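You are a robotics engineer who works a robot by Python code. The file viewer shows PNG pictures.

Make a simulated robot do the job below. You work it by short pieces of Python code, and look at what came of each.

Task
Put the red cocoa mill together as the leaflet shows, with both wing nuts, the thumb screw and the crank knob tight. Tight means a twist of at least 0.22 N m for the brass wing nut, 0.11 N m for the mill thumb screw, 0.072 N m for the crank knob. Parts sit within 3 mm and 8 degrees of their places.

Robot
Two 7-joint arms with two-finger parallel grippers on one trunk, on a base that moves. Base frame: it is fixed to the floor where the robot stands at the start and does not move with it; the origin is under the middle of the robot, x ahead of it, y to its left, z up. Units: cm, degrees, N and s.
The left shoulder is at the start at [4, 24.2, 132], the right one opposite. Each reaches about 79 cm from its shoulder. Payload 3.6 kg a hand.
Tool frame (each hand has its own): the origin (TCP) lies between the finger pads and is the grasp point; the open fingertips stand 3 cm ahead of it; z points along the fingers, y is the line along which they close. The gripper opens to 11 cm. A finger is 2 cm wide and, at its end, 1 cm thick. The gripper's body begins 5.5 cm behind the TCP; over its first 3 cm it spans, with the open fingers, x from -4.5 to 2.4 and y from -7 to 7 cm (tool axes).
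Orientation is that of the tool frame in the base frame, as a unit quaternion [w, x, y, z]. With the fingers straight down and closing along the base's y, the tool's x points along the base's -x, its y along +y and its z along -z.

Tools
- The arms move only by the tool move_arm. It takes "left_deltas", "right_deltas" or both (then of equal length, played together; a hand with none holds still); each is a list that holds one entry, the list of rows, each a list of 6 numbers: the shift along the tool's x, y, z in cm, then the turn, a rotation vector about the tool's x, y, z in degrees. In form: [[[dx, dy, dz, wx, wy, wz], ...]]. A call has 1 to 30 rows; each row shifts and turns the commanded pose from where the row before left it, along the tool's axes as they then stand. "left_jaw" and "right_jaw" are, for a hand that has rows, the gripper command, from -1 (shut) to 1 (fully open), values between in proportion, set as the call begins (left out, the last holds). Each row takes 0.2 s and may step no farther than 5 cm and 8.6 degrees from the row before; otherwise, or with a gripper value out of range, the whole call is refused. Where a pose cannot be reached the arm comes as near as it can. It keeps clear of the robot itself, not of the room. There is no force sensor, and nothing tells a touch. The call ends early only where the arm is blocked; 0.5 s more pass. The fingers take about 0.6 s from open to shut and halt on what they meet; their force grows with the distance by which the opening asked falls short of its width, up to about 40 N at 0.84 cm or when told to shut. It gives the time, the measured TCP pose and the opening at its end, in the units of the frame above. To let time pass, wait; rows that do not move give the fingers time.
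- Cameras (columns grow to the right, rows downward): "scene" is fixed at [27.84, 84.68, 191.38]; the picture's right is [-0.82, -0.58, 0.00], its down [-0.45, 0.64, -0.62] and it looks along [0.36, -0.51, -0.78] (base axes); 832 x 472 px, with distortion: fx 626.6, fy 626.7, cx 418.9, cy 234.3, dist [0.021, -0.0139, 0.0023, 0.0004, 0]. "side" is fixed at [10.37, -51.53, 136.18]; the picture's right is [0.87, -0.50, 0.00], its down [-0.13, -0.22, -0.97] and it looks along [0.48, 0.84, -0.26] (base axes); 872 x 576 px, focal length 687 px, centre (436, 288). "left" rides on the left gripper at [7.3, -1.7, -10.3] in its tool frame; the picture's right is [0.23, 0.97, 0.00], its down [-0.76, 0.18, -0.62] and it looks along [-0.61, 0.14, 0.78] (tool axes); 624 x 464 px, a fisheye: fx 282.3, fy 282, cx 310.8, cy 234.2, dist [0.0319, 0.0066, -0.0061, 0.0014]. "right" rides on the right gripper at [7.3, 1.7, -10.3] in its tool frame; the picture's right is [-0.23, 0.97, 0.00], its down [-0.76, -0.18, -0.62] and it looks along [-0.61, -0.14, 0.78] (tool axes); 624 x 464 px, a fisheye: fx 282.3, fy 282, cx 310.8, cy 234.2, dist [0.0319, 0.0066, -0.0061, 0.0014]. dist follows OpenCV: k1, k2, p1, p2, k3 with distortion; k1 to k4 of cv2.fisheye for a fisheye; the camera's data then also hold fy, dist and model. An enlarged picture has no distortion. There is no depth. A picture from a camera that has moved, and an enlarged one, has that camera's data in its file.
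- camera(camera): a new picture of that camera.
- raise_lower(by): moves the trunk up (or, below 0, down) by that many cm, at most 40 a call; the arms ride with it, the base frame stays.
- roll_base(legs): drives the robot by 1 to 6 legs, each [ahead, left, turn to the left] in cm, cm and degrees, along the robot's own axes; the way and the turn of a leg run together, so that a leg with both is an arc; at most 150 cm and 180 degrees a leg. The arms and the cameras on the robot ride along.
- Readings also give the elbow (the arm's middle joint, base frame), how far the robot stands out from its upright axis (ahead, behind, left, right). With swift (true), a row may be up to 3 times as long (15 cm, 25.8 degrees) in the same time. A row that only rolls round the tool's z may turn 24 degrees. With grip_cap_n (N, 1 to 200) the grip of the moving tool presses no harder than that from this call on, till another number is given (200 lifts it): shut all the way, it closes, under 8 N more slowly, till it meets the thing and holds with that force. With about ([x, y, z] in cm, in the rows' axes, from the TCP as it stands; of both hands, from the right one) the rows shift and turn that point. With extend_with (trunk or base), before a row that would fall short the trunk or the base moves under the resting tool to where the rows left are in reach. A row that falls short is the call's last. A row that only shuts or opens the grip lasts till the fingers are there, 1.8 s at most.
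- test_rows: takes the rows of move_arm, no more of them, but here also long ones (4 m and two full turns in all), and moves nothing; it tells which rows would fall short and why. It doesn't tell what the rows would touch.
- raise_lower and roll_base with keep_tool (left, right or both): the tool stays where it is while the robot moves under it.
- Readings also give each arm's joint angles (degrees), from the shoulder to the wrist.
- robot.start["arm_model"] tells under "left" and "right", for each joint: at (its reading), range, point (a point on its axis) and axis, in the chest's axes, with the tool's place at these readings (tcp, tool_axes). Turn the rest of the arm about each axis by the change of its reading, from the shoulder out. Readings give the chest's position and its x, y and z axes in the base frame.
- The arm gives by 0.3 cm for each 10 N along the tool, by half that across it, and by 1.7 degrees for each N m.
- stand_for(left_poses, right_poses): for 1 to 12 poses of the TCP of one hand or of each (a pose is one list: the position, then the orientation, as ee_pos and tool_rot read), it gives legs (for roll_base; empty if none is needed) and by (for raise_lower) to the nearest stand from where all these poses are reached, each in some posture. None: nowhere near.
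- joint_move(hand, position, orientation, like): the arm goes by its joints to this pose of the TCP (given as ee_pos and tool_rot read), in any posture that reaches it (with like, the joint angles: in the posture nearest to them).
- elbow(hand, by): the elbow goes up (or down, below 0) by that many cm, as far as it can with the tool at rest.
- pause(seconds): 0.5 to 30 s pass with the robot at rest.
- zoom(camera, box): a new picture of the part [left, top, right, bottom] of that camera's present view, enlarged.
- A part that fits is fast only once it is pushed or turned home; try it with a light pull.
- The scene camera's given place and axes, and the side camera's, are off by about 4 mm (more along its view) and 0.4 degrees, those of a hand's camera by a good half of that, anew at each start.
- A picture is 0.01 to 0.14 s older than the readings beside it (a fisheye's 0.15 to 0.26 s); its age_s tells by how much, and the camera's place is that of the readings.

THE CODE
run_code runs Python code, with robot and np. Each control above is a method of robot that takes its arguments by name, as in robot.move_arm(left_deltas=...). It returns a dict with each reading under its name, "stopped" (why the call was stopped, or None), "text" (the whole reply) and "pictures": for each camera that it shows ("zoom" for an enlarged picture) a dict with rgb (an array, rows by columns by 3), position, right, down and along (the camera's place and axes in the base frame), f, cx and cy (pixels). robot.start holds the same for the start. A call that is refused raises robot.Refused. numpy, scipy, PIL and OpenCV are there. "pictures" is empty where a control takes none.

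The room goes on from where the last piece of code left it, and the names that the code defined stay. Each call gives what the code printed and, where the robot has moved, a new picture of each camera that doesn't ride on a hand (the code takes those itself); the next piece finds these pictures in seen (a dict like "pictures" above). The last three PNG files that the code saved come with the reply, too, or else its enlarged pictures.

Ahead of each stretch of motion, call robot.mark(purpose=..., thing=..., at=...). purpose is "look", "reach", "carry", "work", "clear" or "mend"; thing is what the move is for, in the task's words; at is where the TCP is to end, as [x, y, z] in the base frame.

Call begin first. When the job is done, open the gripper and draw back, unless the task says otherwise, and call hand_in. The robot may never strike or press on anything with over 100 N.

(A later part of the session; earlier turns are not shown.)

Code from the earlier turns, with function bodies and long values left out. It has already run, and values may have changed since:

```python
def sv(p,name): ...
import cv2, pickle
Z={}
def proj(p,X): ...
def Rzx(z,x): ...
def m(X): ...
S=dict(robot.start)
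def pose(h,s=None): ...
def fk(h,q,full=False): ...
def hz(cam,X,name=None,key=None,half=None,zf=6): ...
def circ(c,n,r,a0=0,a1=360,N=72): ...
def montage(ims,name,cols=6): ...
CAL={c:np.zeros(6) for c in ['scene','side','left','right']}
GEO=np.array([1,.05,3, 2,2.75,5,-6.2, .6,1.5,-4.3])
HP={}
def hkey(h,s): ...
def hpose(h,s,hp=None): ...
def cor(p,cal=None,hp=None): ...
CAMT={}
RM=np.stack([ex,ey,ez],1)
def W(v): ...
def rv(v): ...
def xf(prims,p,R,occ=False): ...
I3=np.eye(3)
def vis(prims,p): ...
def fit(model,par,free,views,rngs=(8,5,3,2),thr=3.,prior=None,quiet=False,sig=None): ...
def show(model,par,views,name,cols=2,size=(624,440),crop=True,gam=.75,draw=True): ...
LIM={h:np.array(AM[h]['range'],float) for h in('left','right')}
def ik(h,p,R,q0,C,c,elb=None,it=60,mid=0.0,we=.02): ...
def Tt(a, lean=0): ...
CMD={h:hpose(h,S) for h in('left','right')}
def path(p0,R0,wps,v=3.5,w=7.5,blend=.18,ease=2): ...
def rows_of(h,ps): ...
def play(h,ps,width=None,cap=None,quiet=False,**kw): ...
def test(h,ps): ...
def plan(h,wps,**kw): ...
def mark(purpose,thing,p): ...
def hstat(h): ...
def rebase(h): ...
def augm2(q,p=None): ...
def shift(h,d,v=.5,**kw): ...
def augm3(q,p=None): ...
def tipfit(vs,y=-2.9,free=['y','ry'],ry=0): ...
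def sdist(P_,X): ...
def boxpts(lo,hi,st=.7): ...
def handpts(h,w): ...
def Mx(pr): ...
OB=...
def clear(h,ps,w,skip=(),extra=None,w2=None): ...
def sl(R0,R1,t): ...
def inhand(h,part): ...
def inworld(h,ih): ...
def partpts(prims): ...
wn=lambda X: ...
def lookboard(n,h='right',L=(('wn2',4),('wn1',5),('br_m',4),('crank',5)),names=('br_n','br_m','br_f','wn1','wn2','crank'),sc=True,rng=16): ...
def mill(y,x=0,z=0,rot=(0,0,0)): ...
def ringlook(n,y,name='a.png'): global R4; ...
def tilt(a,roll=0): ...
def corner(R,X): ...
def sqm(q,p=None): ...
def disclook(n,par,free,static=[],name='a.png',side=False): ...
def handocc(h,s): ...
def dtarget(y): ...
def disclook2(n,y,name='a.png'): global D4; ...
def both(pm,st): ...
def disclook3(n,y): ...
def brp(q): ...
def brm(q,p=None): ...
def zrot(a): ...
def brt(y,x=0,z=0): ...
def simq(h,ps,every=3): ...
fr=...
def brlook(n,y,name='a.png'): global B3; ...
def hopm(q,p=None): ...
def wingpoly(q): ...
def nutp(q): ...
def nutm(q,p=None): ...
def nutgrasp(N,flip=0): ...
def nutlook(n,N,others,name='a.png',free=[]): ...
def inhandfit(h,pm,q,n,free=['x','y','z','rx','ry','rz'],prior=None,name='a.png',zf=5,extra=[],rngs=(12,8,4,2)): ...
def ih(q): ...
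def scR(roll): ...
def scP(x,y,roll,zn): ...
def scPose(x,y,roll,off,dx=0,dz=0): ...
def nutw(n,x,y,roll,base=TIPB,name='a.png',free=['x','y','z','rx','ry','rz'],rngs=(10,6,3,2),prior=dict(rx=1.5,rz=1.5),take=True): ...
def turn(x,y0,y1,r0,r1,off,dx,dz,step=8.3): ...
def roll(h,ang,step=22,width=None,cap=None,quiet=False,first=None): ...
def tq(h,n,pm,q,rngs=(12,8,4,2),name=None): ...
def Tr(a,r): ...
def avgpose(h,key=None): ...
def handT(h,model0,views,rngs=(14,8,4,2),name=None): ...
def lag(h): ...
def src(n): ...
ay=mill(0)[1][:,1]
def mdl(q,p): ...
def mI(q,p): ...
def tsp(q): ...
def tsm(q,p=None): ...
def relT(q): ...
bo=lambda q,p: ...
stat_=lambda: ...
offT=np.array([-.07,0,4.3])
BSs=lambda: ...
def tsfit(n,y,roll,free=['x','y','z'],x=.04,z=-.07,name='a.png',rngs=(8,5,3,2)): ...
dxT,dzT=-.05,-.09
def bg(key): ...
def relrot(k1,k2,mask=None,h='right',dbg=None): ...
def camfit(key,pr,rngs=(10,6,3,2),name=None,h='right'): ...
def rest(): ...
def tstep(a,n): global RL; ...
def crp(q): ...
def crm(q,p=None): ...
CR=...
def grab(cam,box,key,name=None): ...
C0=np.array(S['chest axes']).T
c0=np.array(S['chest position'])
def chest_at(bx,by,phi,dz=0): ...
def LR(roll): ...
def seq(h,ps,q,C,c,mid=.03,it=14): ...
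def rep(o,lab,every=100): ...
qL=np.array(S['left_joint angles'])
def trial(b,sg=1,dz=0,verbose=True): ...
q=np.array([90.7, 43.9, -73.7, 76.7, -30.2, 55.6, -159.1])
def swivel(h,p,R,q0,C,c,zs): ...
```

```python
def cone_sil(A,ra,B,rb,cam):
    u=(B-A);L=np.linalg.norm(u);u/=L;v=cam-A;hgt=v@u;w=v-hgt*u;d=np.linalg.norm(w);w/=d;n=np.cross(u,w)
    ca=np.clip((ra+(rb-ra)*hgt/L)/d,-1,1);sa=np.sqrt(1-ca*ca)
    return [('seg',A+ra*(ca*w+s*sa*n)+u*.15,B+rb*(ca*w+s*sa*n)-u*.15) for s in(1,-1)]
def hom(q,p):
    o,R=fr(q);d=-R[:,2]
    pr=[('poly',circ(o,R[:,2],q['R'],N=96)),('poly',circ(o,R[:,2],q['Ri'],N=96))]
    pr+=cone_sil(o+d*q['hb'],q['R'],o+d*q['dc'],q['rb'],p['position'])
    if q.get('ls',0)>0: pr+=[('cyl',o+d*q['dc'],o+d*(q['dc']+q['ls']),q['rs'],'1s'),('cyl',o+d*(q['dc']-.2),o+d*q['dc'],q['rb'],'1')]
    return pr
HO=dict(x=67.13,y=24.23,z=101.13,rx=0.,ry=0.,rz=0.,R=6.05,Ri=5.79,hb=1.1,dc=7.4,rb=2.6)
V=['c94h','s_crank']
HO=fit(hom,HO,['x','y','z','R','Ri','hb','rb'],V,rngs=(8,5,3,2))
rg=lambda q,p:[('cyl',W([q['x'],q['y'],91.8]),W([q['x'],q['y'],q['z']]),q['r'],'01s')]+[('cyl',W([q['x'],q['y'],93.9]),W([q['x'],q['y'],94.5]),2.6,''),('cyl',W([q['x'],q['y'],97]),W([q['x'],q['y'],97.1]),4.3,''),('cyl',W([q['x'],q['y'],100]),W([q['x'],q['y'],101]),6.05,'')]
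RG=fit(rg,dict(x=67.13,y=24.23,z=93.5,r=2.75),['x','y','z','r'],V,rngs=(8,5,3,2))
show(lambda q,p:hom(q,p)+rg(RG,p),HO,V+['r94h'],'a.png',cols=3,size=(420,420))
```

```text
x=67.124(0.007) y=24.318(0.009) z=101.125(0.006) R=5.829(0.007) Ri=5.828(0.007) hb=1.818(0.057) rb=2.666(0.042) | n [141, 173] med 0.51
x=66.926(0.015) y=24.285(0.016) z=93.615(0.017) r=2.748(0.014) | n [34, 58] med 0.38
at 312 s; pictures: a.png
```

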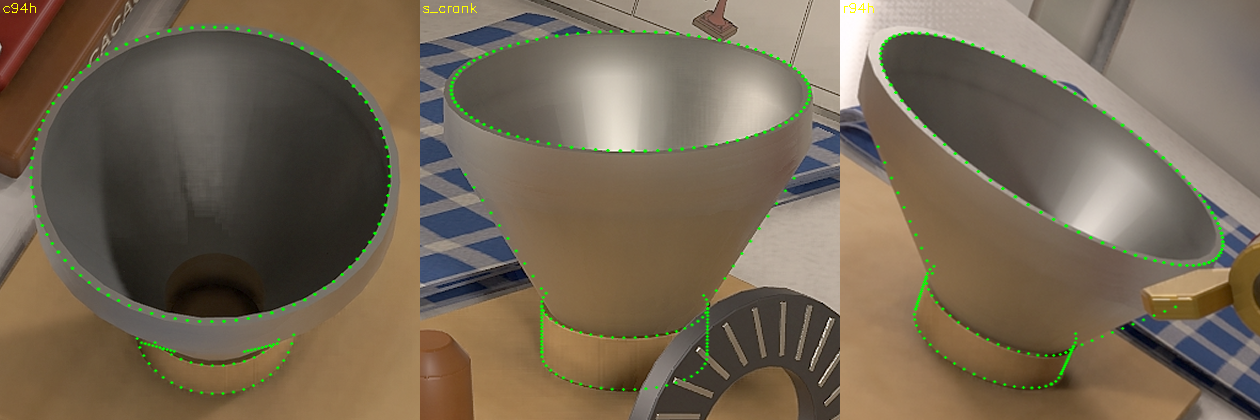

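```python
def armclear(o,names=('fridge','counter','hopper','mill','leaflet','cab','crank'),r=(7,6)):
    out={}
    for k in names:
        d=[]
        for q,e,pts in o:
            X=np.vstack([np.linspace(pts[1],pts[3],6),np.linspace(pts[3],pts[5],8)])
            d.append(np.min([sdist(P_,X) for P_ in OB[k] if P_[0] in('cyl','box')])-6.5)
        if min(d)<8: out[k]=round(float(min(d)),1)
    print('    arm clear',out)
def trial2(b,dz,mid=.02):
    g=W([51.7,22.4,94.9]);p0,R0=pose('left')
    o=seq('left',path(p0,R0,[(g+[0,0,8],Tt(0)),(g,Tt(0)),(g+[0,0,9],Tt(0))]),qL,C0,c0,mid);rep(o,' pick');armclear(o)
    C,c=chest_at(*b,dz);q=o[-1][0];t,T=fk('left',q);p1=c+C@t;R1=Rzx([0,0,-1],(C@T)[:,0])
    print('base',b,dz,'hand',m(p1).round(0),'sh',m(c+C@np.array([1.9,24.2,0])).round(0))
    ins=mill(15.7,0,-3)[0]
    o2=seq('left',path(p1,R1,[(W([70,32,116]),Tr(-50,-95)),(ins+4*ay,Tr(-90,-179)),(ins,LR(0))]),q,C,c,mid);rep(o2,' insert');armclear(o2)
    kp=W([50.8,.8,96.3])
    for yaw in(-90,-130):
        Rk=Tr(0,yaw)
        o3=seq('left',path(ins,LR(0),[(ins+9*ay+[0,0,4],LR(0)),(W([64,24,114]),Tr(-45,(yaw-180)/2)),(kp+[0,0,8],Rk),(kp,Rk)]),o2[-1][0],C,c,mid);rep(o3,f' knob pick {yaw}');armclear(o3)
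    k=mill(18.3)[0]
    o4=seq('left',path(kp,Rk,[(kp+[0,0,10],Rk),(W([64,24,114]),Tr(-45,(yaw-190)/2)),(k+4*ay,LR(-10)),(k,LR(-10))]),o3[-1][0],C,c,mid);rep(o4,' knob on');armclear(o4)
    q=o4[-1][0]
    for i in range(2):
        o5=seq('left',[(k,LR(-10+r)) for r in np.linspace(0,324,25)],q,C,c,mid);rep(o5,' fwd');armclear(o5)
        o5=seq('left',[(k,LR(-10+r)) for r in np.linspace(324,0,25)],o5[-1][0],C,c,mid);rep(o5,' back');q=o5[-1][0]
trial2((20,14,-6),12)
trial2((21,16,-8),14)
```

```text
pick maxerr 0.00 end [ 127.   46.  -93.  127.  148. -111.   15.] el [ 39.  48. 121.] elymax 53 min [ 116.   46. -129.  119.  135. -121.   15.] max [ 166.   64.  -93.  131.  164. -106.   87.]
    arm clear {}
base (20, 14, -6) 12 hand [ 57.  26. 119.] sh [ 28.  37. 124.]
 insert maxerr 0.94 end [ 58.  24. -26.  48. 154. -98. 123.] el [ 54.  46. 108.] elymax 63 min [  58.   24.  -99.   46.  153. -112.   14.] max [126.  66. -26. 123. 164. -75. 123.]
    arm clear {'fridge': 3.8, 'leaflet': 5.4, 'cab': 5.9}
 knob pick -90 maxerr 0.00 end [  79.   -4.  -90.   98.  110. -115.  146.] el [ 57.  29. 114.] elymax 55 min [  50.   -4.  -90.   48.  110. -120.  125.] max [  86.   43.  -17.  121.  157. -100.  154.]
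    arm clear {'hopper': 7.6, 'leaflet': 5.6}
 knob pick -130 maxerr 0.73 end [ 109.  -11. -116.   98.  119.  -71.  170.] el [ 57.  26. 129.] elymax 57 min [  50.  -11. -116.   48.  118. -110.  125.] max [115.  47. -18. 122. 157. -71. 172.]
    arm clear {'leaflet': 5.6}
 knob on maxerr 0.72 end [ 60.  28. -27.  51. 158. -99. 137.] el [ 54.  48. 109.] elymax 61 min [  60.  -11. -115.   49.  121. -102.  117.] max [124.  62. -27. 122. 164. -56. 170.]
    arm clear {'fridge': 5.0, 'leaflet': 6.6}
 fwd maxerr 0.00 end [  63.   -0.   39.   51.  122. -149. -154.] el [ 55.  36. 108.] elymax 48 min [  57.   -0.  -25.   51.  122. -149. -154.] max [  63.   27.   39.   51.  156. -100.  138.]
    arm clear {'hopper': 5.3, 'leaflet': 6.6}
 back maxerr 0.00 end [  58.   25.  -21.   51.  153. -103.  140.] el [ 54.  47. 108.] elymax 47 min [  57.    0.  -21.   51.  123. -148. -155.] max [  62.   25.   38.   51.  153. -103.  140.]
 fwd maxerr 0.00 end [  63.   -1.   40.   51.  122. -150. -153.] el [ 55.  36. 108.] elymax 47 min [  57.   -1.  -19.   51.  122. -150. -153.] max [  63.   25.   40.   51.  152. -103.  141.]
    arm clear {'hopper': 5.3, 'leaflet': 6.6}
 back maxerr 0.00 end [  58.   25.  -20.   51.  153. -103.  141.] el [ 54.  47. 108.] elymax 47 min [  57.   -0.  -20.   51.  122. -149. -154.] max [  63.   25.   39.   51.  153. -103.  141.]
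 pick maxerr 0.00 end [ 127.   46.  -93.  127.  148. -111.   15.] el [ 39.  48. 121.] elymax 53 min [ 116.   46. -129.  119.  135. -121.   15.] max [ 166.   64.  -93.  131.  164. -106.   87.]
    arm clear {}
base (21, 16, -8) 14 hand [ 57.  27. 121.] sh [ 29.  39. 126.]
 insert maxerr 0.74 end [ 54.  26. -28.  52. 155. -93. 119.] el [ 54.  48. 108.] elymax 64 min [  54.   26.  -99.   50.  153. -112.   14.] max [126.  68. -28. 122. 164. -69. 119.]
    arm clear {'fridge': 2.1, 'leaflet': 5.4, 'cab': 4.4}
 knob pick -90 maxerr 0.00 end [  75.   -6.  -91.   94.  107. -114.  145.] el [ 57.  29. 115.] elymax 57 min [  45.   -6.  -91.   52.  107. -119.  121.] max [ 83.  45. -18. 123. 157. -95. 155.]
    arm clear {'leaflet': 5.6}
 knob pick -130 maxerr 1.17 end [ 107.  -14. -119.   94.  118.  -68.  170.] el [ 57.  25. 130.] elymax 59 min [  45.  -14. -119.   52.  114. -104.  121.] max [114.  48. -19. 124. 157. -68. 172.]
    arm clear {'fridge': 7.8, 'leaflet': 5.6}
 knob on maxerr 0.59 end [ 55.  30. -29.  55. 158. -94. 133.] el [ 54.  50. 110.] elymax 63 min [  55.  -14. -118.   54.  120.  -96.  115.] max [123.  63. -29. 123. 164. -50. 170.]
    arm clear {'fridge': 3.8, 'leaflet': 6.6}
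 fwd maxerr 0.00 end [  57.   -1.   39.   55.  122. -146. -156.] el [ 55.  37. 108.] elymax 50 min [  51.   -1.  -27.   55.  122. -146. -156.] max [ 57.  29.  39.  55. 156. -95. 134.]
    arm clear {'hopper': 5.6, 'leaflet': 6.6}
 back maxerr 0.00 end [ 53.  27. -21.  55. 152. -98. 137.] el [ 54.  49. 109.] elymax 49 min [  51.   -1.  -21.   55.  122. -145. -157.] max [ 57.  27.  38.  55. 152. -98. 137.]
 fwd maxerr 0.00 end [  58.   -2.   40.   55.  121. -148. -155.] el [ 55.  36. 108.] elymax 49 min [  51.   -2.  -20.   55.  121. -148. -155.] max [ 58.  26.  40.  55. 151. -98. 138.]
    arm clear {'hopper': 5.6, 'leaflet': 6.6}
 back maxerr 0.00 end [ 53.  27. -20.  55. 152. -98. 138.] el [ 54.  49. 109.] elymax 49 min [  51.   -2.  -20.   55.  122. -147. -156.] max [ 58.  27.  39.  55. 152. -98. 138.]
at 312 s; pictures: none, as the robot has not moved
```

```python
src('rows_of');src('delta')
def Rp(yaw,pitch,roll): return RM@rv([0,0,yaw])@rv([0,pitch,0])@Rzx([1,0,0],[0,0,1])@rv([0,0,roll])
def resample(p0,R0,wps,n,**kw):
    lo,hi=.05,6.
    v,w=kw.pop('v',3.5),kw.pop('w',7.5)
    for _ in range(30):
        f=(lo+hi)/2;ps=path(p0,R0,wps,v=v*f,w=w*f,**kw)
        if len(ps)>n: lo=f
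        elif len(ps)<n: hi=f
        else: break
    return ps
def maxstep(h,ps):
    r=np.array(rows_of(h,ps));return np.linalg.norm(r[:,:3],axis=1).max().round(2),np.linalg.norm(r[:,3:],axis=1).max().round(2)
p0,R0=CMD['right']
wR=[(p0-6*ay,R0),(W([79,-11,110]),Rp(80,6,250)),(W([74,-16,108]),Rp(65,14,190)),(W([69,-20,104]),Rp(50,22,125))]
psR=resample(p0,R0,wR,30,v=3,w=8);print(len(psR),maxstep('right',psR))
clear('right',psR,4.5,skip=('sock',))
o=seq('right',psR,np.array(S['right_joint angles']),C0,c0,.02);rep(o,'right');armclear(o,('counter','faucet','mill'))
test('right',psR)
B2=(19.5,12.5,-6);C2,c2=chest_at(*B2,11)
q,e,pts=o[-1];t,T=fk('right',q);print('after move',m(c2+C2@t).round(0));pts2=np.array([c2+C2@a for a in fk('right',q,True)[2]]);print(np.array([m(a) for a in pts2[[1,3,5]]]).round(0))
cam=cor('s91')['position'];Ln=np.linspace(cam,mill(13.5)[0],120)
X=np.vstack([np.linspace(pts2[0],pts2[1],5),np.linspace(pts2[1],pts2[3],12),np.linspace(pts2[3],pts2[5],12),np.linspace(pts2[5],c2+C2@t,10)])
print('sight clearance',np.linalg.norm(X[:,None]-Ln[None],axis=2).min(1).round(0))
```

```text
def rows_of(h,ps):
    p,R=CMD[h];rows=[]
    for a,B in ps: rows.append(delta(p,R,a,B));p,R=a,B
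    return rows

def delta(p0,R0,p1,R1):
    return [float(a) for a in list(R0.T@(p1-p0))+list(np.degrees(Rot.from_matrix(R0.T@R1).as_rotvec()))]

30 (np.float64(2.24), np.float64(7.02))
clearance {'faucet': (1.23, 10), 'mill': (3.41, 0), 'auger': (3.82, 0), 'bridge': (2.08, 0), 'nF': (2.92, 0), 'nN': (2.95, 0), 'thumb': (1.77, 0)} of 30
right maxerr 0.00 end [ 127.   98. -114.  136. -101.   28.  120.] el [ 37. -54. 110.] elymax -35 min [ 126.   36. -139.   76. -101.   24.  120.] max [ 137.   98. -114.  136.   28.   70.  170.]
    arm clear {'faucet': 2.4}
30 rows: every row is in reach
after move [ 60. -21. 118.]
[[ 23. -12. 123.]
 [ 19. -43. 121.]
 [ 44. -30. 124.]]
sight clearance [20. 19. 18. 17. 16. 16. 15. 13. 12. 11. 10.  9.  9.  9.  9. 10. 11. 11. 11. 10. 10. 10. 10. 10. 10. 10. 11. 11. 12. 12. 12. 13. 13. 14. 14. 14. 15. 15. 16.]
at 312 s; pictures: scene, side
```

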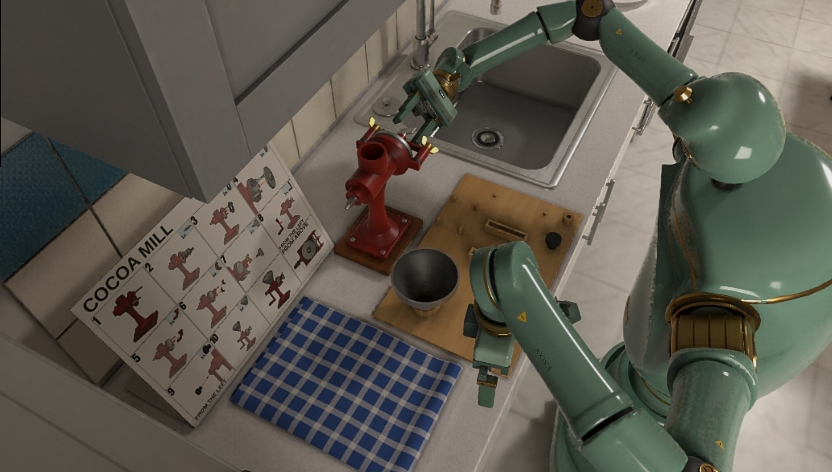

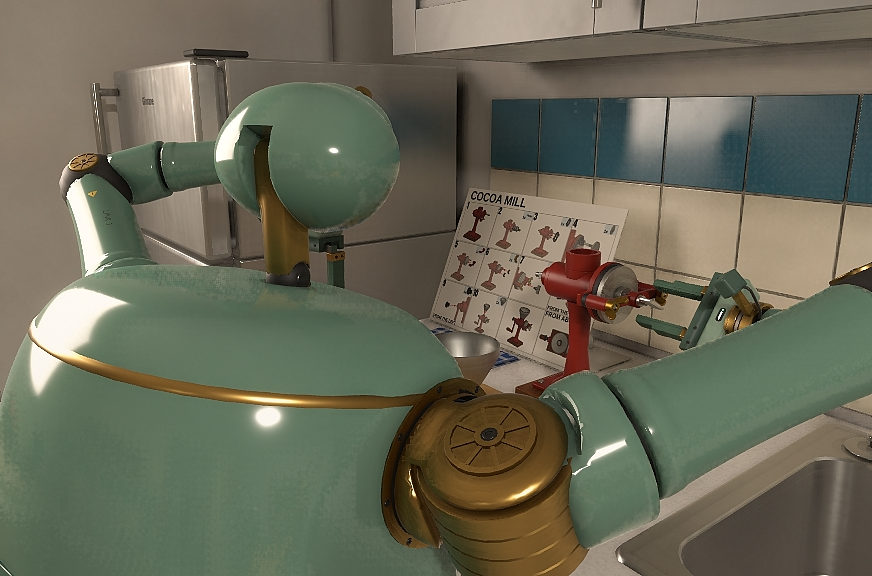

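```python
wR=[(p0-4.5*ay,R0),(W([76,-8,110]),Rp(76,6,260)),(W([71,-13,108]),Rp(62,14,200)),(W([68,-18,105]),Rp(48,22,150))]
psR=path(p0,R0,wR,v=3,w=8);print(len(psR),maxstep('right',psR))
clear('right',psR,4.5,skip=('sock',))
o=seq('right',psR,np.array(S['right_joint angles']),C0,c0,.02);rep(o,'right');armclear(o,('counter','faucet','mill'))
okR=test('right',psR)
rebase('left');h='left'
crP,crR=fr(CR);arm=crR[:,0];Rg=Rzx([0,0,-1],-arm)
G=crP+3.0*arm;G[2]=91.8+3.12
pre=G+[0,0,4.0]
psL=plan(h,[(W([51.2,24.5,103.5]),sl(CMD[h][1],Rg,.92)),(pre,Rg)],v=3,w=7.5)
clear(h,psL,11,w2=4);okL=test(h,psL);print(m(G))
o=seq(h,psL,np.array(S['left_joint angles']),C0,c0,.02);rep(o,'left')
```

```text
24 (np.float64(1.82), np.float64(7.69))
clearance {'mill': (3.44, 0), 'auger': (3.85, 0), 'bridge': (2.12, 0), 'nF': (2.93, 0), 'nN': (2.96, 0), 'thumb': (1.77, 0)} of 24
right maxerr 1.68 end [ 141.   96. -126.  141. -118.   33.  162.] el [ 38. -54. 110.] elymax -35 min [ 126.   36. -147.   76. -118.   10.  136.] max [ 158.   96. -126.  141.   28.   68.  172.]
    arm clear {'faucet': 4.4}
24 rows: every row is in reach
clearance {'hopper': (2.19, 16), 'crank': (2.92, 16)} of 17
17 rows: every row is in reach
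[51.71  22.404 94.92 ]
left maxerr 0.00 end [ 119.   46.  -95.  131.  137. -107.   16.] el [ 40.  49. 118.] elymax 53 min [ 119.   46. -129.  119.  137. -122.   16.] max [ 166.   64.  -95.  131.  164. -107.   87.]
at 312 s; pictures: scene, side
```

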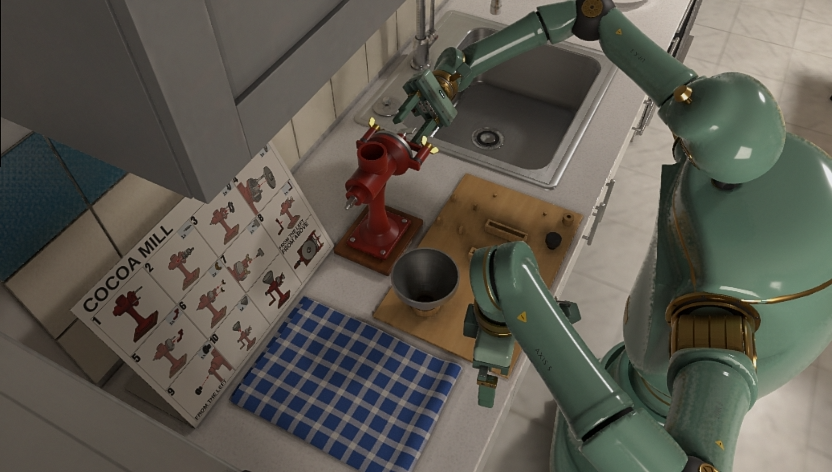

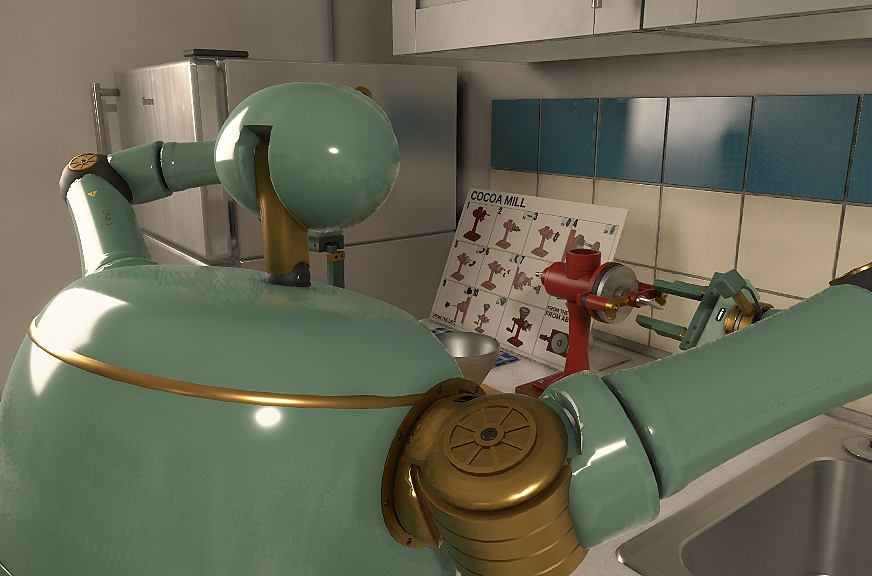

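```python
def sight(q,h='right',C=C2,c=c2,X0=mill(13.5)[0]):
    t,T,pts,_=fk(h,q,True);pts2=pts@C.T+c;Ln=np.linspace(cam,X0,120)
    X=np.vstack([np.linspace(pts2[1],pts2[3],12),np.linspace(pts2[3],pts2[5],12),np.linspace(pts2[5],c+C@t,10)])
    print('    after: tcp',m(c+C@t).round(0),'wr',m(pts2[5]).round(0),'el',m(pts2[3]).round(0),'sight',np.linalg.norm(X[:,None]-Ln[None],axis=2).min().round(1))
VR={}
for nm,w_ in dict(a=[(W([77,-8,110]),Rp(84,6,255)),(W([73,-12,108]),Rp(76,16,190)),(W([70,-16,105]),Rp(68,28,120))],
  b=[(W([77,-8,110]),Rp(84,8,255)),(W([73,-13,107]),Rp(72,22,190)),(W([71,-18,103]),Rp(55,38,120))],
  c=[(W([77,-8,110]),Rp(88,6,255)),(W([73,-11,108]),Rp(86,14,190)),(W([70,-14,105]),Rp(84,22,130))]).items():
    ps=path(p0,R0,[(p0-4.5*ay,R0)]+w_,v=3,w=8.2);VR[nm]=ps
    o=seq('right',ps,np.array(S['right_joint angles']),C0,c0,.02);rep(o,nm+str(len(ps)));armclear(o,('counter','faucet','mill'));clear('right',ps,4.5,skip=('sock',));sight(o[-1][0])
```

```text
a27 maxerr 0.00 end [ 128.   85. -113.  125.  -69.   39.   79.] el [ 44. -52. 113.] elymax -35 min [ 126.   36. -138.   76.  -69.   33.   79.] max [ 132.   85. -113.  125.   28.   68.  170.]
    arm clear {'faucet': 4.2}
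clearance {'faucet': (3.95, 9), 'mill': (3.44, 0), 'auger': (3.86, 0), 'bridge': (2.12, 0), 'nF': (2.93, 0), 'nN': (2.96, 0), 'thumb': (1.77, 0)} of 27
    after: tcp [ 62. -17. 120.] wr [ 50. -30. 128.] el [ 25. -44. 125.] sight 5.1
b26 maxerr 0.00 end [ 138.   84. -121.  128.  -97.   46.  108.] el [ 44. -52. 114.] elymax -35 min [ 126.   36. -138.   76.  -97.   31.  108.] max [ 143.   84. -121.  128.   28.   68.  170.]
    arm clear {'faucet': 4.2}
clearance {'faucet': (3.98, 9), 'mill': (3.44, 0), 'auger': (3.87, 0), 'bridge': (2.13, 0), 'nF': (2.94, 0), 'nN': (2.97, 0), 'thumb': (1.77, 0)} of 26
    after: tcp [ 62. -20. 118.] wr [ 49. -28. 128.] el [ 25. -44. 125.] sight 4.7
c26 maxerr 0.00 end [ 116.   79. -104.  115.  -43.   47.   52.] el [ 47. -51. 113.] elymax -35 min [ 116.   36. -138.   76.  -43.   46.   52.] max [ 129.   79. -104.  115.   28.   69.  170.]
    arm clear {'faucet': 3.9}
clearance {'faucet': (3.21, 12), 'mill': (3.44, 0), 'auger': (3.86, 0), 'bridge': (2.12, 0), 'nF': (2.93, 0), 'nN': (2.96, 0), 'thumb': (1.77, 0)} of 26
    after: tcp [ 62. -15. 120.] wr [ 55. -31. 126.] el [ 28. -43. 125.] sight 4.6
at 312 s; pictures: none, as the robot has not moved
```

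```python
psR=VR['a']
o=seq('right',psR,np.array(S['right_joint angles']),C0,c0,.02);q=o[-1][0]
for dz in range(1,12):
    C,c=chest_at(17.5,-2,12,dz);q=ik('right',*psR[-1],q,C,c,it=14,mid=.02)[0]
print(q.round(0));sight(q)
if test('right',psR):
    mark('clear','mill thumb screw',psR[-1][0]);play('right',psR)
    mark('reach','crank',G);play('left',psL+[psL[-1]],width=4)
    hz('left',crP+2*arm,'a.png','l95',zf=3.2)
    p=robot.camera(camera='left')['pictures']['left'];sv(p,'b.png')
```

```text
[  99.   76. -109.  115.  -55.   22.   60.]
    after: tcp [ 65. -17. 105.] wr [ 54. -30. 114.] el [ 30. -43. 122.] sight 5.8
27 rows: every row is in reach
right t 318.0 tcp [ 70.07 -16.15 104.93] read-cmd [ 0.07 -0.15 -0.07] rot(tool) [ 0.45 -0.1  -0.48] w 4.52 q [135.4, 84.9, -120.4, 124.9, -67.5, 37.6, 77.3] el [ 43. -52. 113.] cz 112.04
left t 322.0 tcp [51.64 22.39 98.94] read-cmd [-0.07 -0.02  0.02] rot(tool) [ 0.26 -0.23 -0.08] w 4.01 q [120.9, 46.3, -96.0, 130.8, 138.1, -105.6, 15.5] el [ 40.  49. 118.] cz 111.78
at 322 s; pictures: scene, side, a.png, b.png
```

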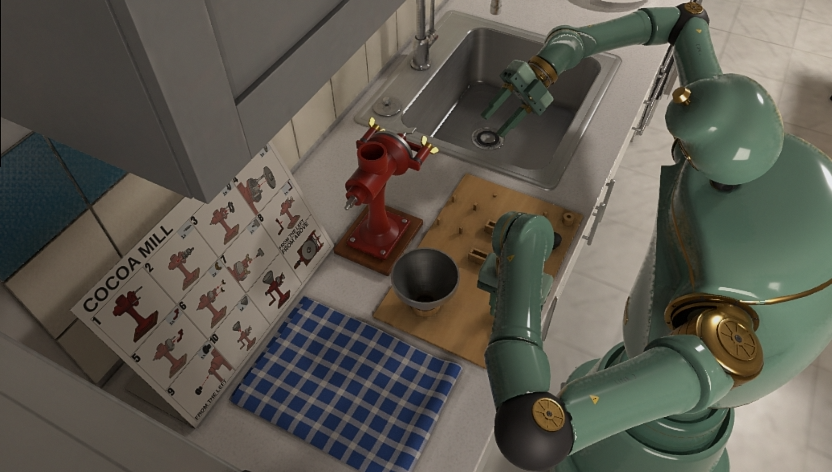

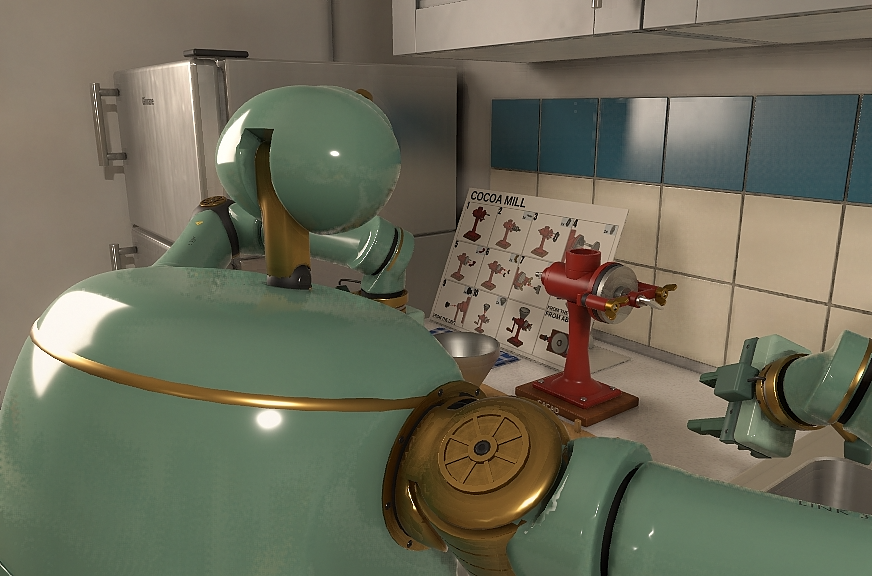

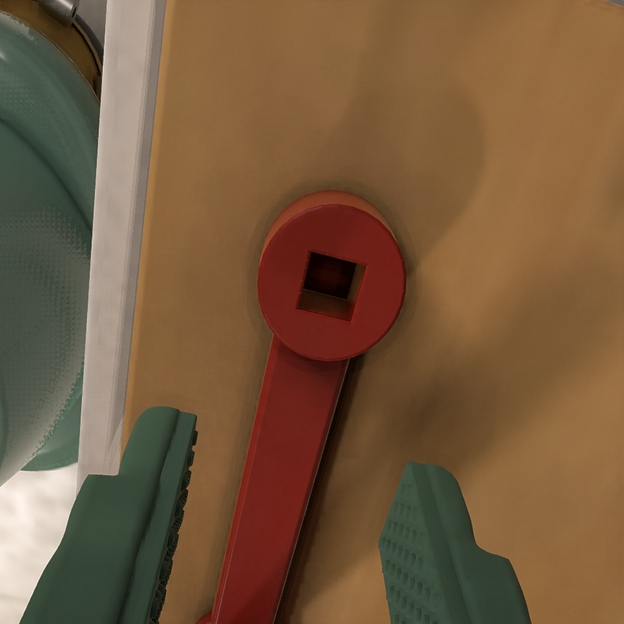

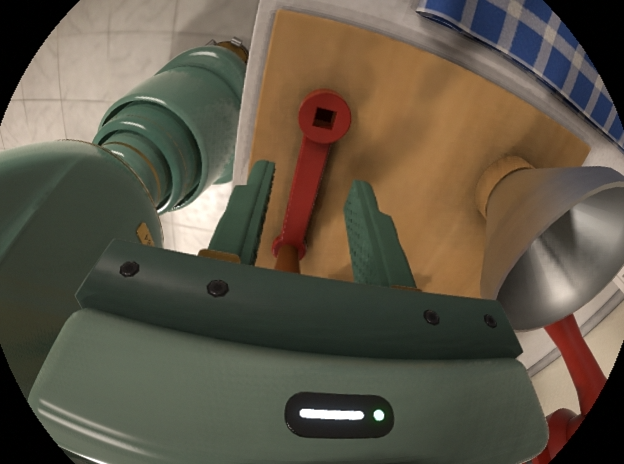

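```python
print({k:np.round(v,3) for k,v in CAL.items()},CAMT['left'][0]);print(GEO)
hz('left',crP+0*arm,None,'l95b',zf=6);hz('left',crP+9*arm,None,'l95c',zf=5);hz('left',W([67,24,97]),None,'l95h',zf=2.5)
avgpose(h,'l95')
def mdl(q,p):
    pr=crm(CR) if p['rgb'] is not Z['l95h']['rgb'] else rg(RG,p)[:1]+[('poly',circ(fr(HO)[0],[0,0,1],5.8,N=96))]
    return xf(pr,-W([q['hx'],q['hy'],q['hz']]),I3)
V=['l95','l95b','l95c']
q=fit(mdl,dict(hx=0.,hy=0.,hz=0.),['hx','hy','hz'],V,rngs=(12,8,4,2))
q2=fit(mdl,q,['hx','hy','hz'],V+['l95h'],rngs=(4,2))
show(mdl,q,V+['l95h'],'a.png',size=(560,460))
```

```text
{'scene': array([ 0.218, -0.176, -0.684, -0.146, -0.338, -0.29 ]), 'side': array([-0.128, -0.214,  0.147,  0.122,  0.117,  0.022]), 'left': array([-0.353,  0.093, -0.009,  0.201,  0.013, -0.057]), 'right': array([0.177, 0.24 , 0.259, 0.332, 0.119, 0.192])} [  7.433  -1.705 -10.14 ]
[ 0.99   0.112  2.997  2.332  2.524  4.599 -6.434  0.55   1.635 -4.879]
hx=0.029(0.002) hy=-0.040(0.003) hz=-0.007(0.013) | n [175, 143, 74] med 0.45
hx=0.029(0.002) hy=-0.038(0.003) hz=0.002(0.010) | n [175, 143, 75, 133] med 0.48
at 322 s; pictures: a.png
```

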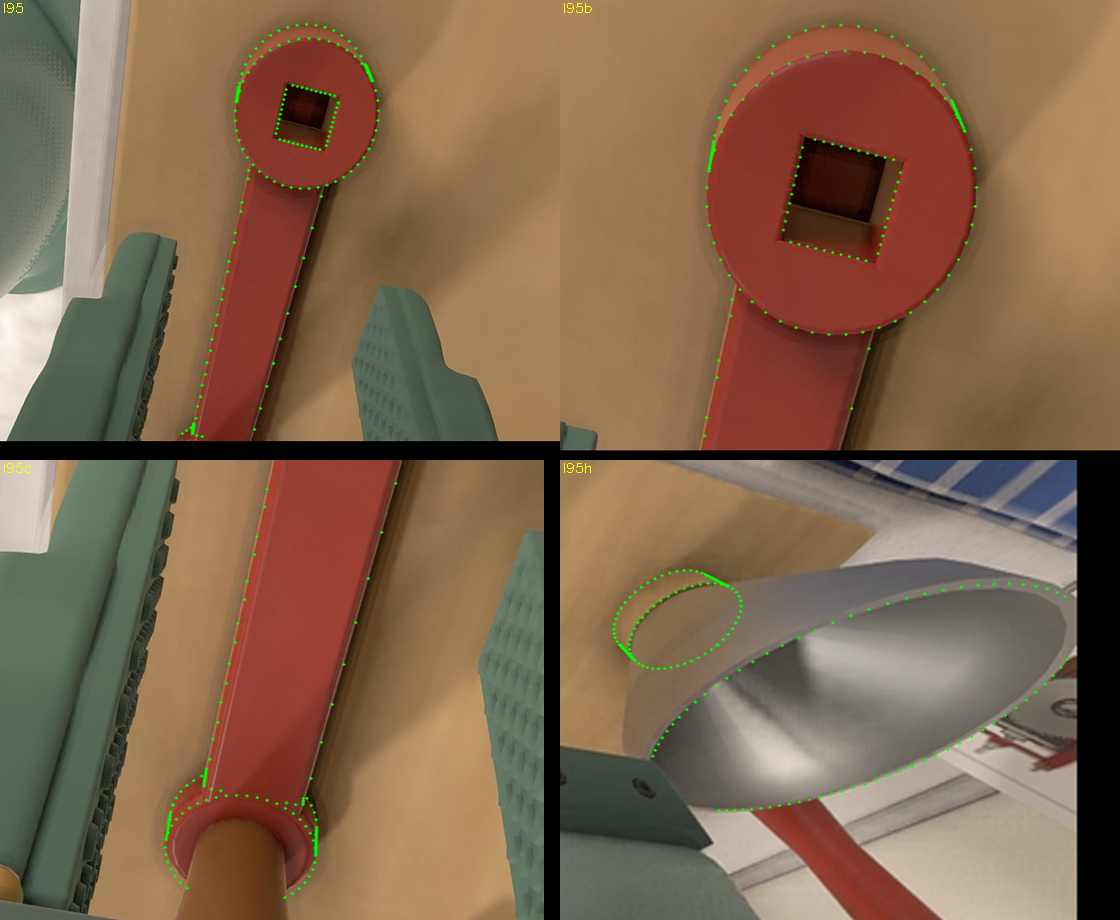

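```python
HP[hkey(h,S)][:3]=W([q['hx'],q['hy'],q['hz']]);hstat(h)
Gc=CMD[h][0]+(G-hpose(h,S)[0])
ps=plan(h,[(Gc,Rg)],v=.9,ease=2)
play(h,ps+[ps[-1]],width=3.0)
avgpose(h)
hz('left',crP+1.5*arm,None,'l96',zf=3.2);hz('left',crP+9*arm,None,'l96c',zf=5)
q=fit(mdl,dict(hx=0.,hy=0.,hz=0.),['hx','hy','hz'],['l96','l96c'],rngs=(12,8,4,2))
HP[hkey(h,S)][:3]=W([q['hx'],q['hy'],q['hz']]);hstat(h)
show(mdl,q,['l96','l96c'],'a.png',size=(600,600),crop=False);print(inhand(h,fr(CR)))
```

```text
left true [51.67 22.35 98.93] true-cmd [-0.04 -0.06  0.01] rot(M) [-0.23  0.21  0.14]
left t 323.7 tcp [51.82 22.5  95.04] read-cmd [0.07 0.03 0.13] rot(tool) [ 0.26 -0.23 -0.08] w 2.97 q [114.7, 46.5, -97.7, 131.9, 129.4, -102.8, 15.2] el [ 40.  49. 116.] cz 111.78
hx=-0.131(0.003) hy=0.003(0.006) hz=-0.051(0.018) | n [163, 17] med 0.38
left true [51.69 22.5  94.99] true-cmd [-0.06  0.04  0.08] rot(M) [-0.22  0.24  0.09]
(array([2.918, 0.034, 3.11 ]), array([[-1.   ,  0.004, -0.002],
       [-0.002,  0.004,  1.   ],
       [ 0.004,  1.   , -0.004]]))
at 324 s; pictures: scene, side, a.png
```

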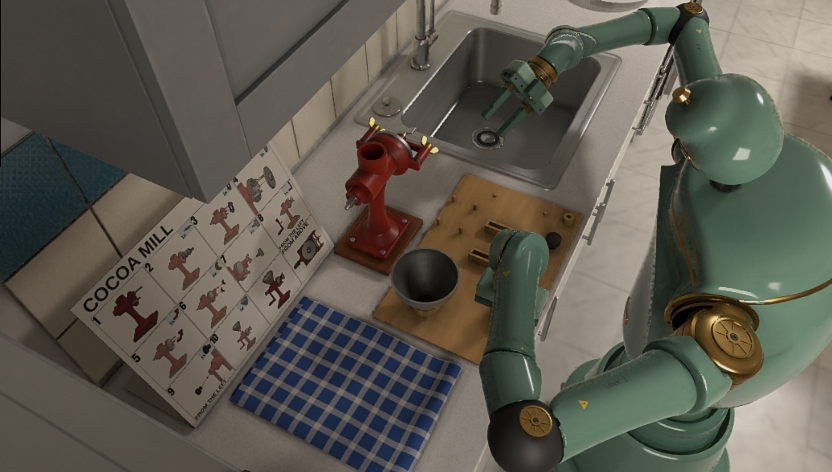

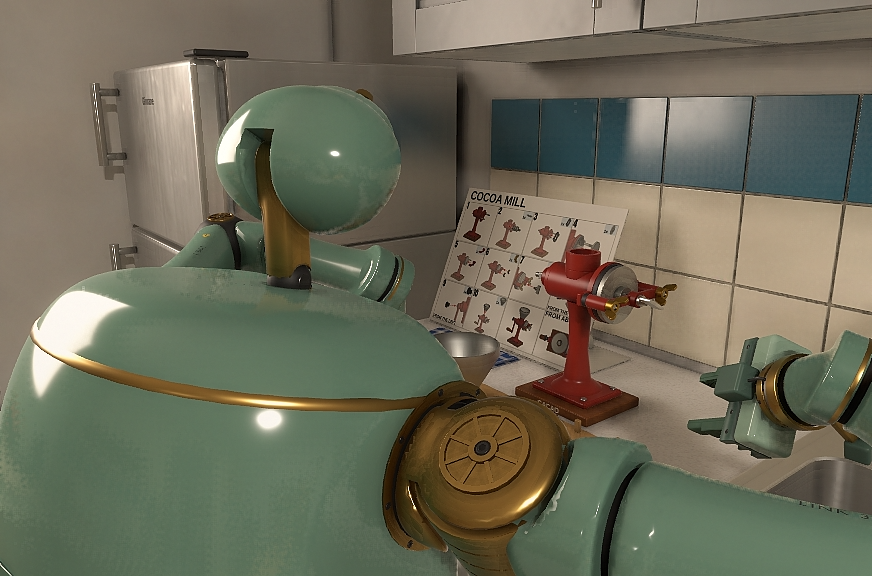

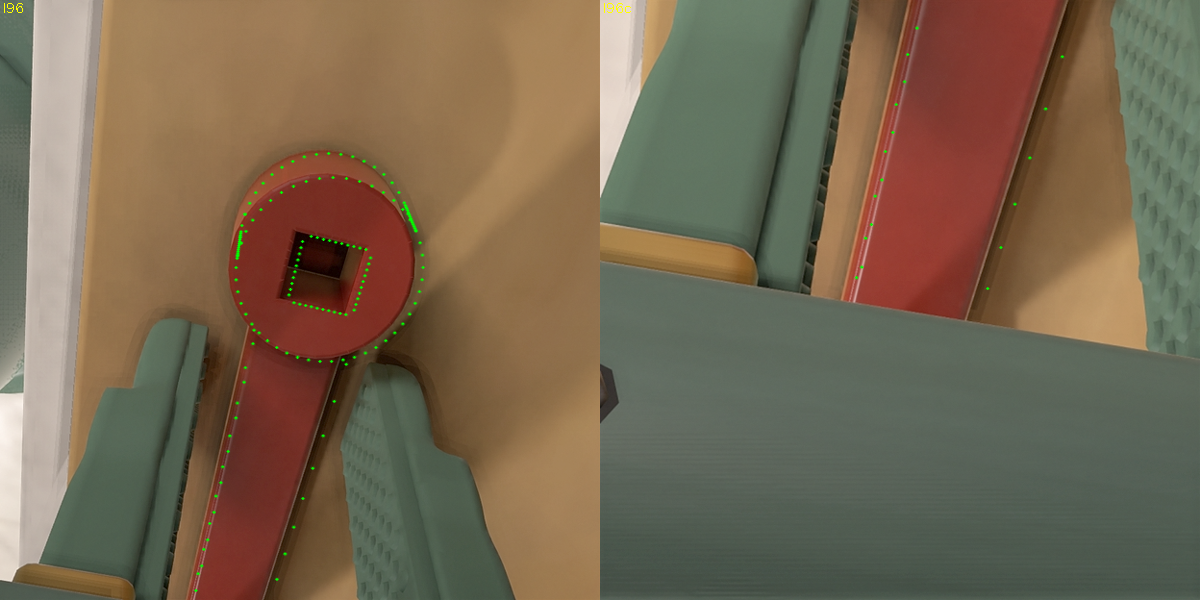

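```python
p,R=CMD[h];pn=p+R@np.array([0,.03,.1])
play(h,[(pn,R)]*3,width=0,cap=200)
if 1.4<S['left_gripper_width']<2.0:
    mark('carry','crank',mill(15.7,0,-2.9)[0])
    play(h,[(pn+[0,0,z],R) for z in(.15,.45,.9,1.5,2.1,2.6,2.9,3.,3.)])
    def mIc(q,p):
        tp,tR=hpose('left',p['S']);return xf(crp(q),tp+tR@np.array([q['x'],q['y'],q['z']]),tR@rv([q['rx'],q['ry'],q['rz']])@q['base'])
    CB=np.array([[-1.,0,0],[0,0,1],[0,1,0]])
    CI=dict(CR,x=2.92,y=0.,z=3.02,rx=0.,ry=0.,rz=0.,base=CB)
    hz(h,inworld(h,(np.array([1.5,0,2.]),I3))[0],None,'l97',zf=3.2);hz(h,inworld(h,(np.array([2.9,0,2.]),I3))[0],None,'l97b',zf=6)
    CI=fit(mIc,CI,['x','y','z','rx','ry','rz'],['l97','l97b'],rngs=(10,6,4,2))
    show(mIc,CI,['l97','l97b'],'a.png',size=(600,600),crop=False)
    hz('right',crP+5*arm+[0,0,5],'b.png','r97',zf=5)
```

```text
left t 324.4 tcp [51.8  22.47 95.03] read-cmd [0.02 0.01 0.22] rot(tool) [ 0.34 -0.3  -0.08] w 1.73 q [114.6, 46.5, -97.6, 131.8, 129.4, -102.8, 15.1] el [ 40.  49. 116.] cz 111.79
left t 326.3 tcp [51.81 22.42 97.81] read-cmd [ 0.03 -0.05  0.  ] rot(tool) [ 0.33 -0.14 -0.08] w 1.73 q [119.5, 46.4, -96.6, 131.1, 135.9, -105.0, 15.4] el [ 40.  49. 118.] cz 111.77
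x=2.925(0.004) y=0.018(0.003) z=3.080(0.009) rx=-0.438(0.145) ry=-0.165(0.127) rz=0.614(0.094) | n [131, 127] med 0.34
at 326 s; pictures: scene, side, a.png, b.png
```

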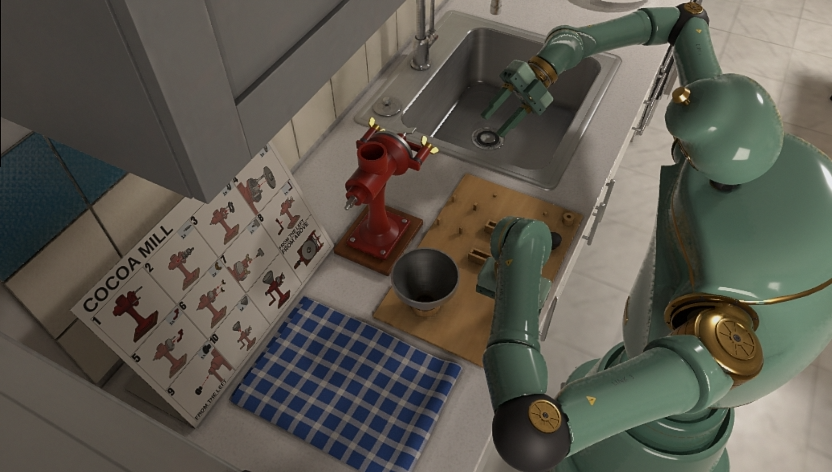

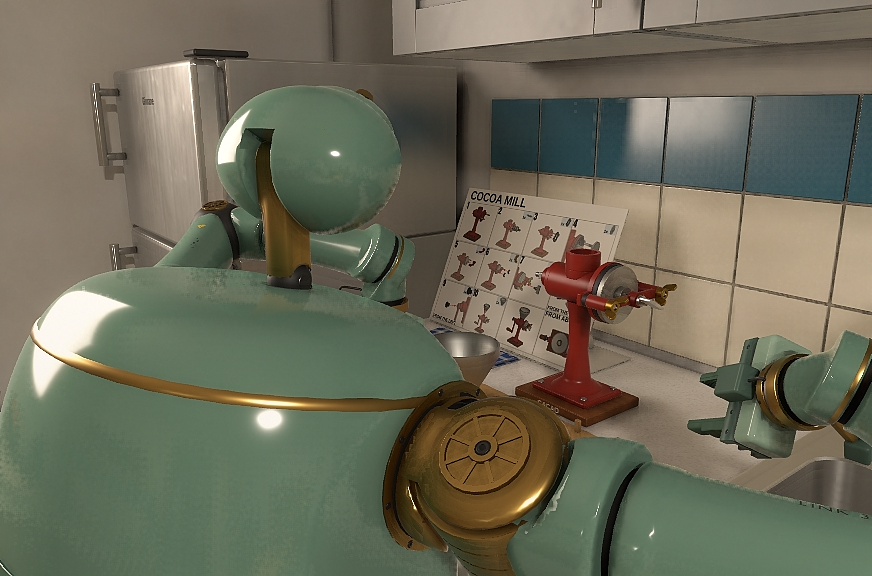

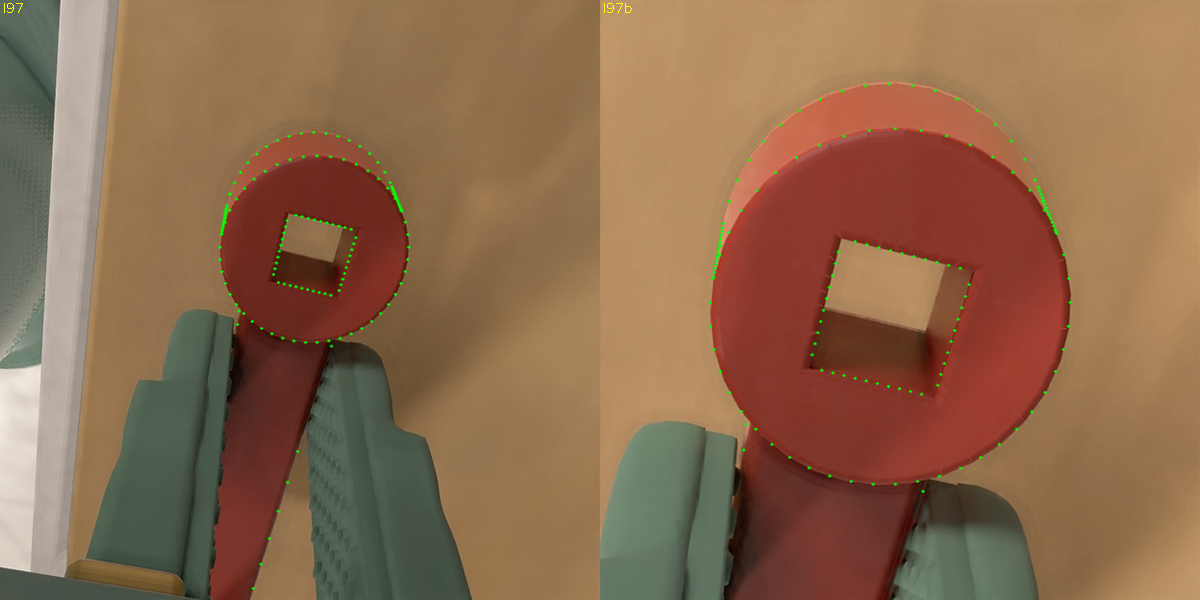

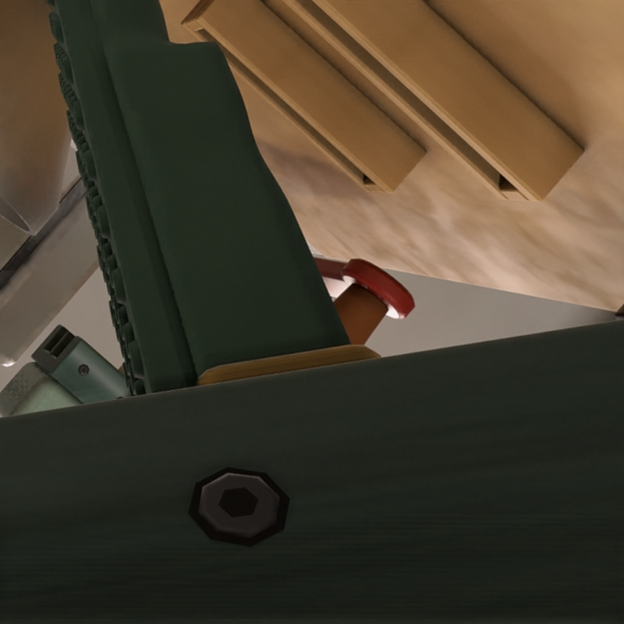

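```python
X=mill(13.6)[0];hz('scene',X,None,'c98',zf=6);hz('side',X,None,'s98',zf=6)
def sqp(q):
    pr=[('box',(0,(q['y0']+q['y1'])/2,0),(q['s']/2,(q['y1']-q['y0'])/2,q['s']/2),I3),('cyl',(0,q['y1'],0),(0,q['y2'],0),q['tr'],'1s'),('cyl',(0,12.3,0),(0,q['y0'],0),q['jr'],'1s')]
    return pr
def sqm(q,p=None): return xf(sqp(q),*mill(0,q['x'],q['z'],rot=(0,q['ry'],0)))+xf([('cyl',(0,10.6,0),(0,12.49,0),1.6),('cyl',(0,5,0),(0,10.67,0),2.8)],*mill(0),True)
SQ=dict(x=0.,z=-.06,ry=1.9,y0=12.6,y1=14.05,y2=15.05,s=1.0,tr=.4,jr=.8)
SQ=fit(sqm,SQ,['x','z','ry','y0','y1','y2','s','tr','jr'],['c98','s98'],rngs=(5,3,2))
def show2(model,par,views,name,X,half=3.,size=600,draw=True,gam=.7):
    ims=[]
    for v in views:
        p=cor(v);c=proj(p,X);d=(X-p['position'])@p['along'];s=size/(2*half*p['f']/d)
        M=np.array([[s,0,size/2-s*c[0]],[0,s,size/2-s*c[1]]]);im=cv2.warpAffine(p['rgb'],M,(size,size),flags=cv2.INTER_CUBIC);im=(255*(im/255.)**gam).astype(np.uint8).copy()
        if draw:
            uv,nr,ok=vis(model(par,p),p)
            for a in uv[ok]@M[:,:2].T+M[:,2]: cv2.circle(im,(int(a[0]*16),int(a[1]*16)),16,(0,255,0),-1,cv2.LINE_AA,4)
        cv2.putText(im,v,(2,12),cv2.FONT_HERSHEY_SIMPLEX,.45,(255,255,0),1);ims.append(im)
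    montage(ims,name,len(ims))
show2(sqm,SQ,['c98','s98'],'a.png',X,2.2);show2(sqm,SQ,['c98','s98'],'b.png',X,2.2,draw=False)
```

```text
x=-0.012(0.005) z=-0.036(0.005) ry=-0.332(0.779) y0=12.660(0.012) y1=14.098(0.014) y2=14.923(0.009) s=0.988(0.010) tr=0.394(0.004) jr=0.758(0.009) | n [186, 79] med 0.38
at 326 s; pictures: a.png, b.png
```

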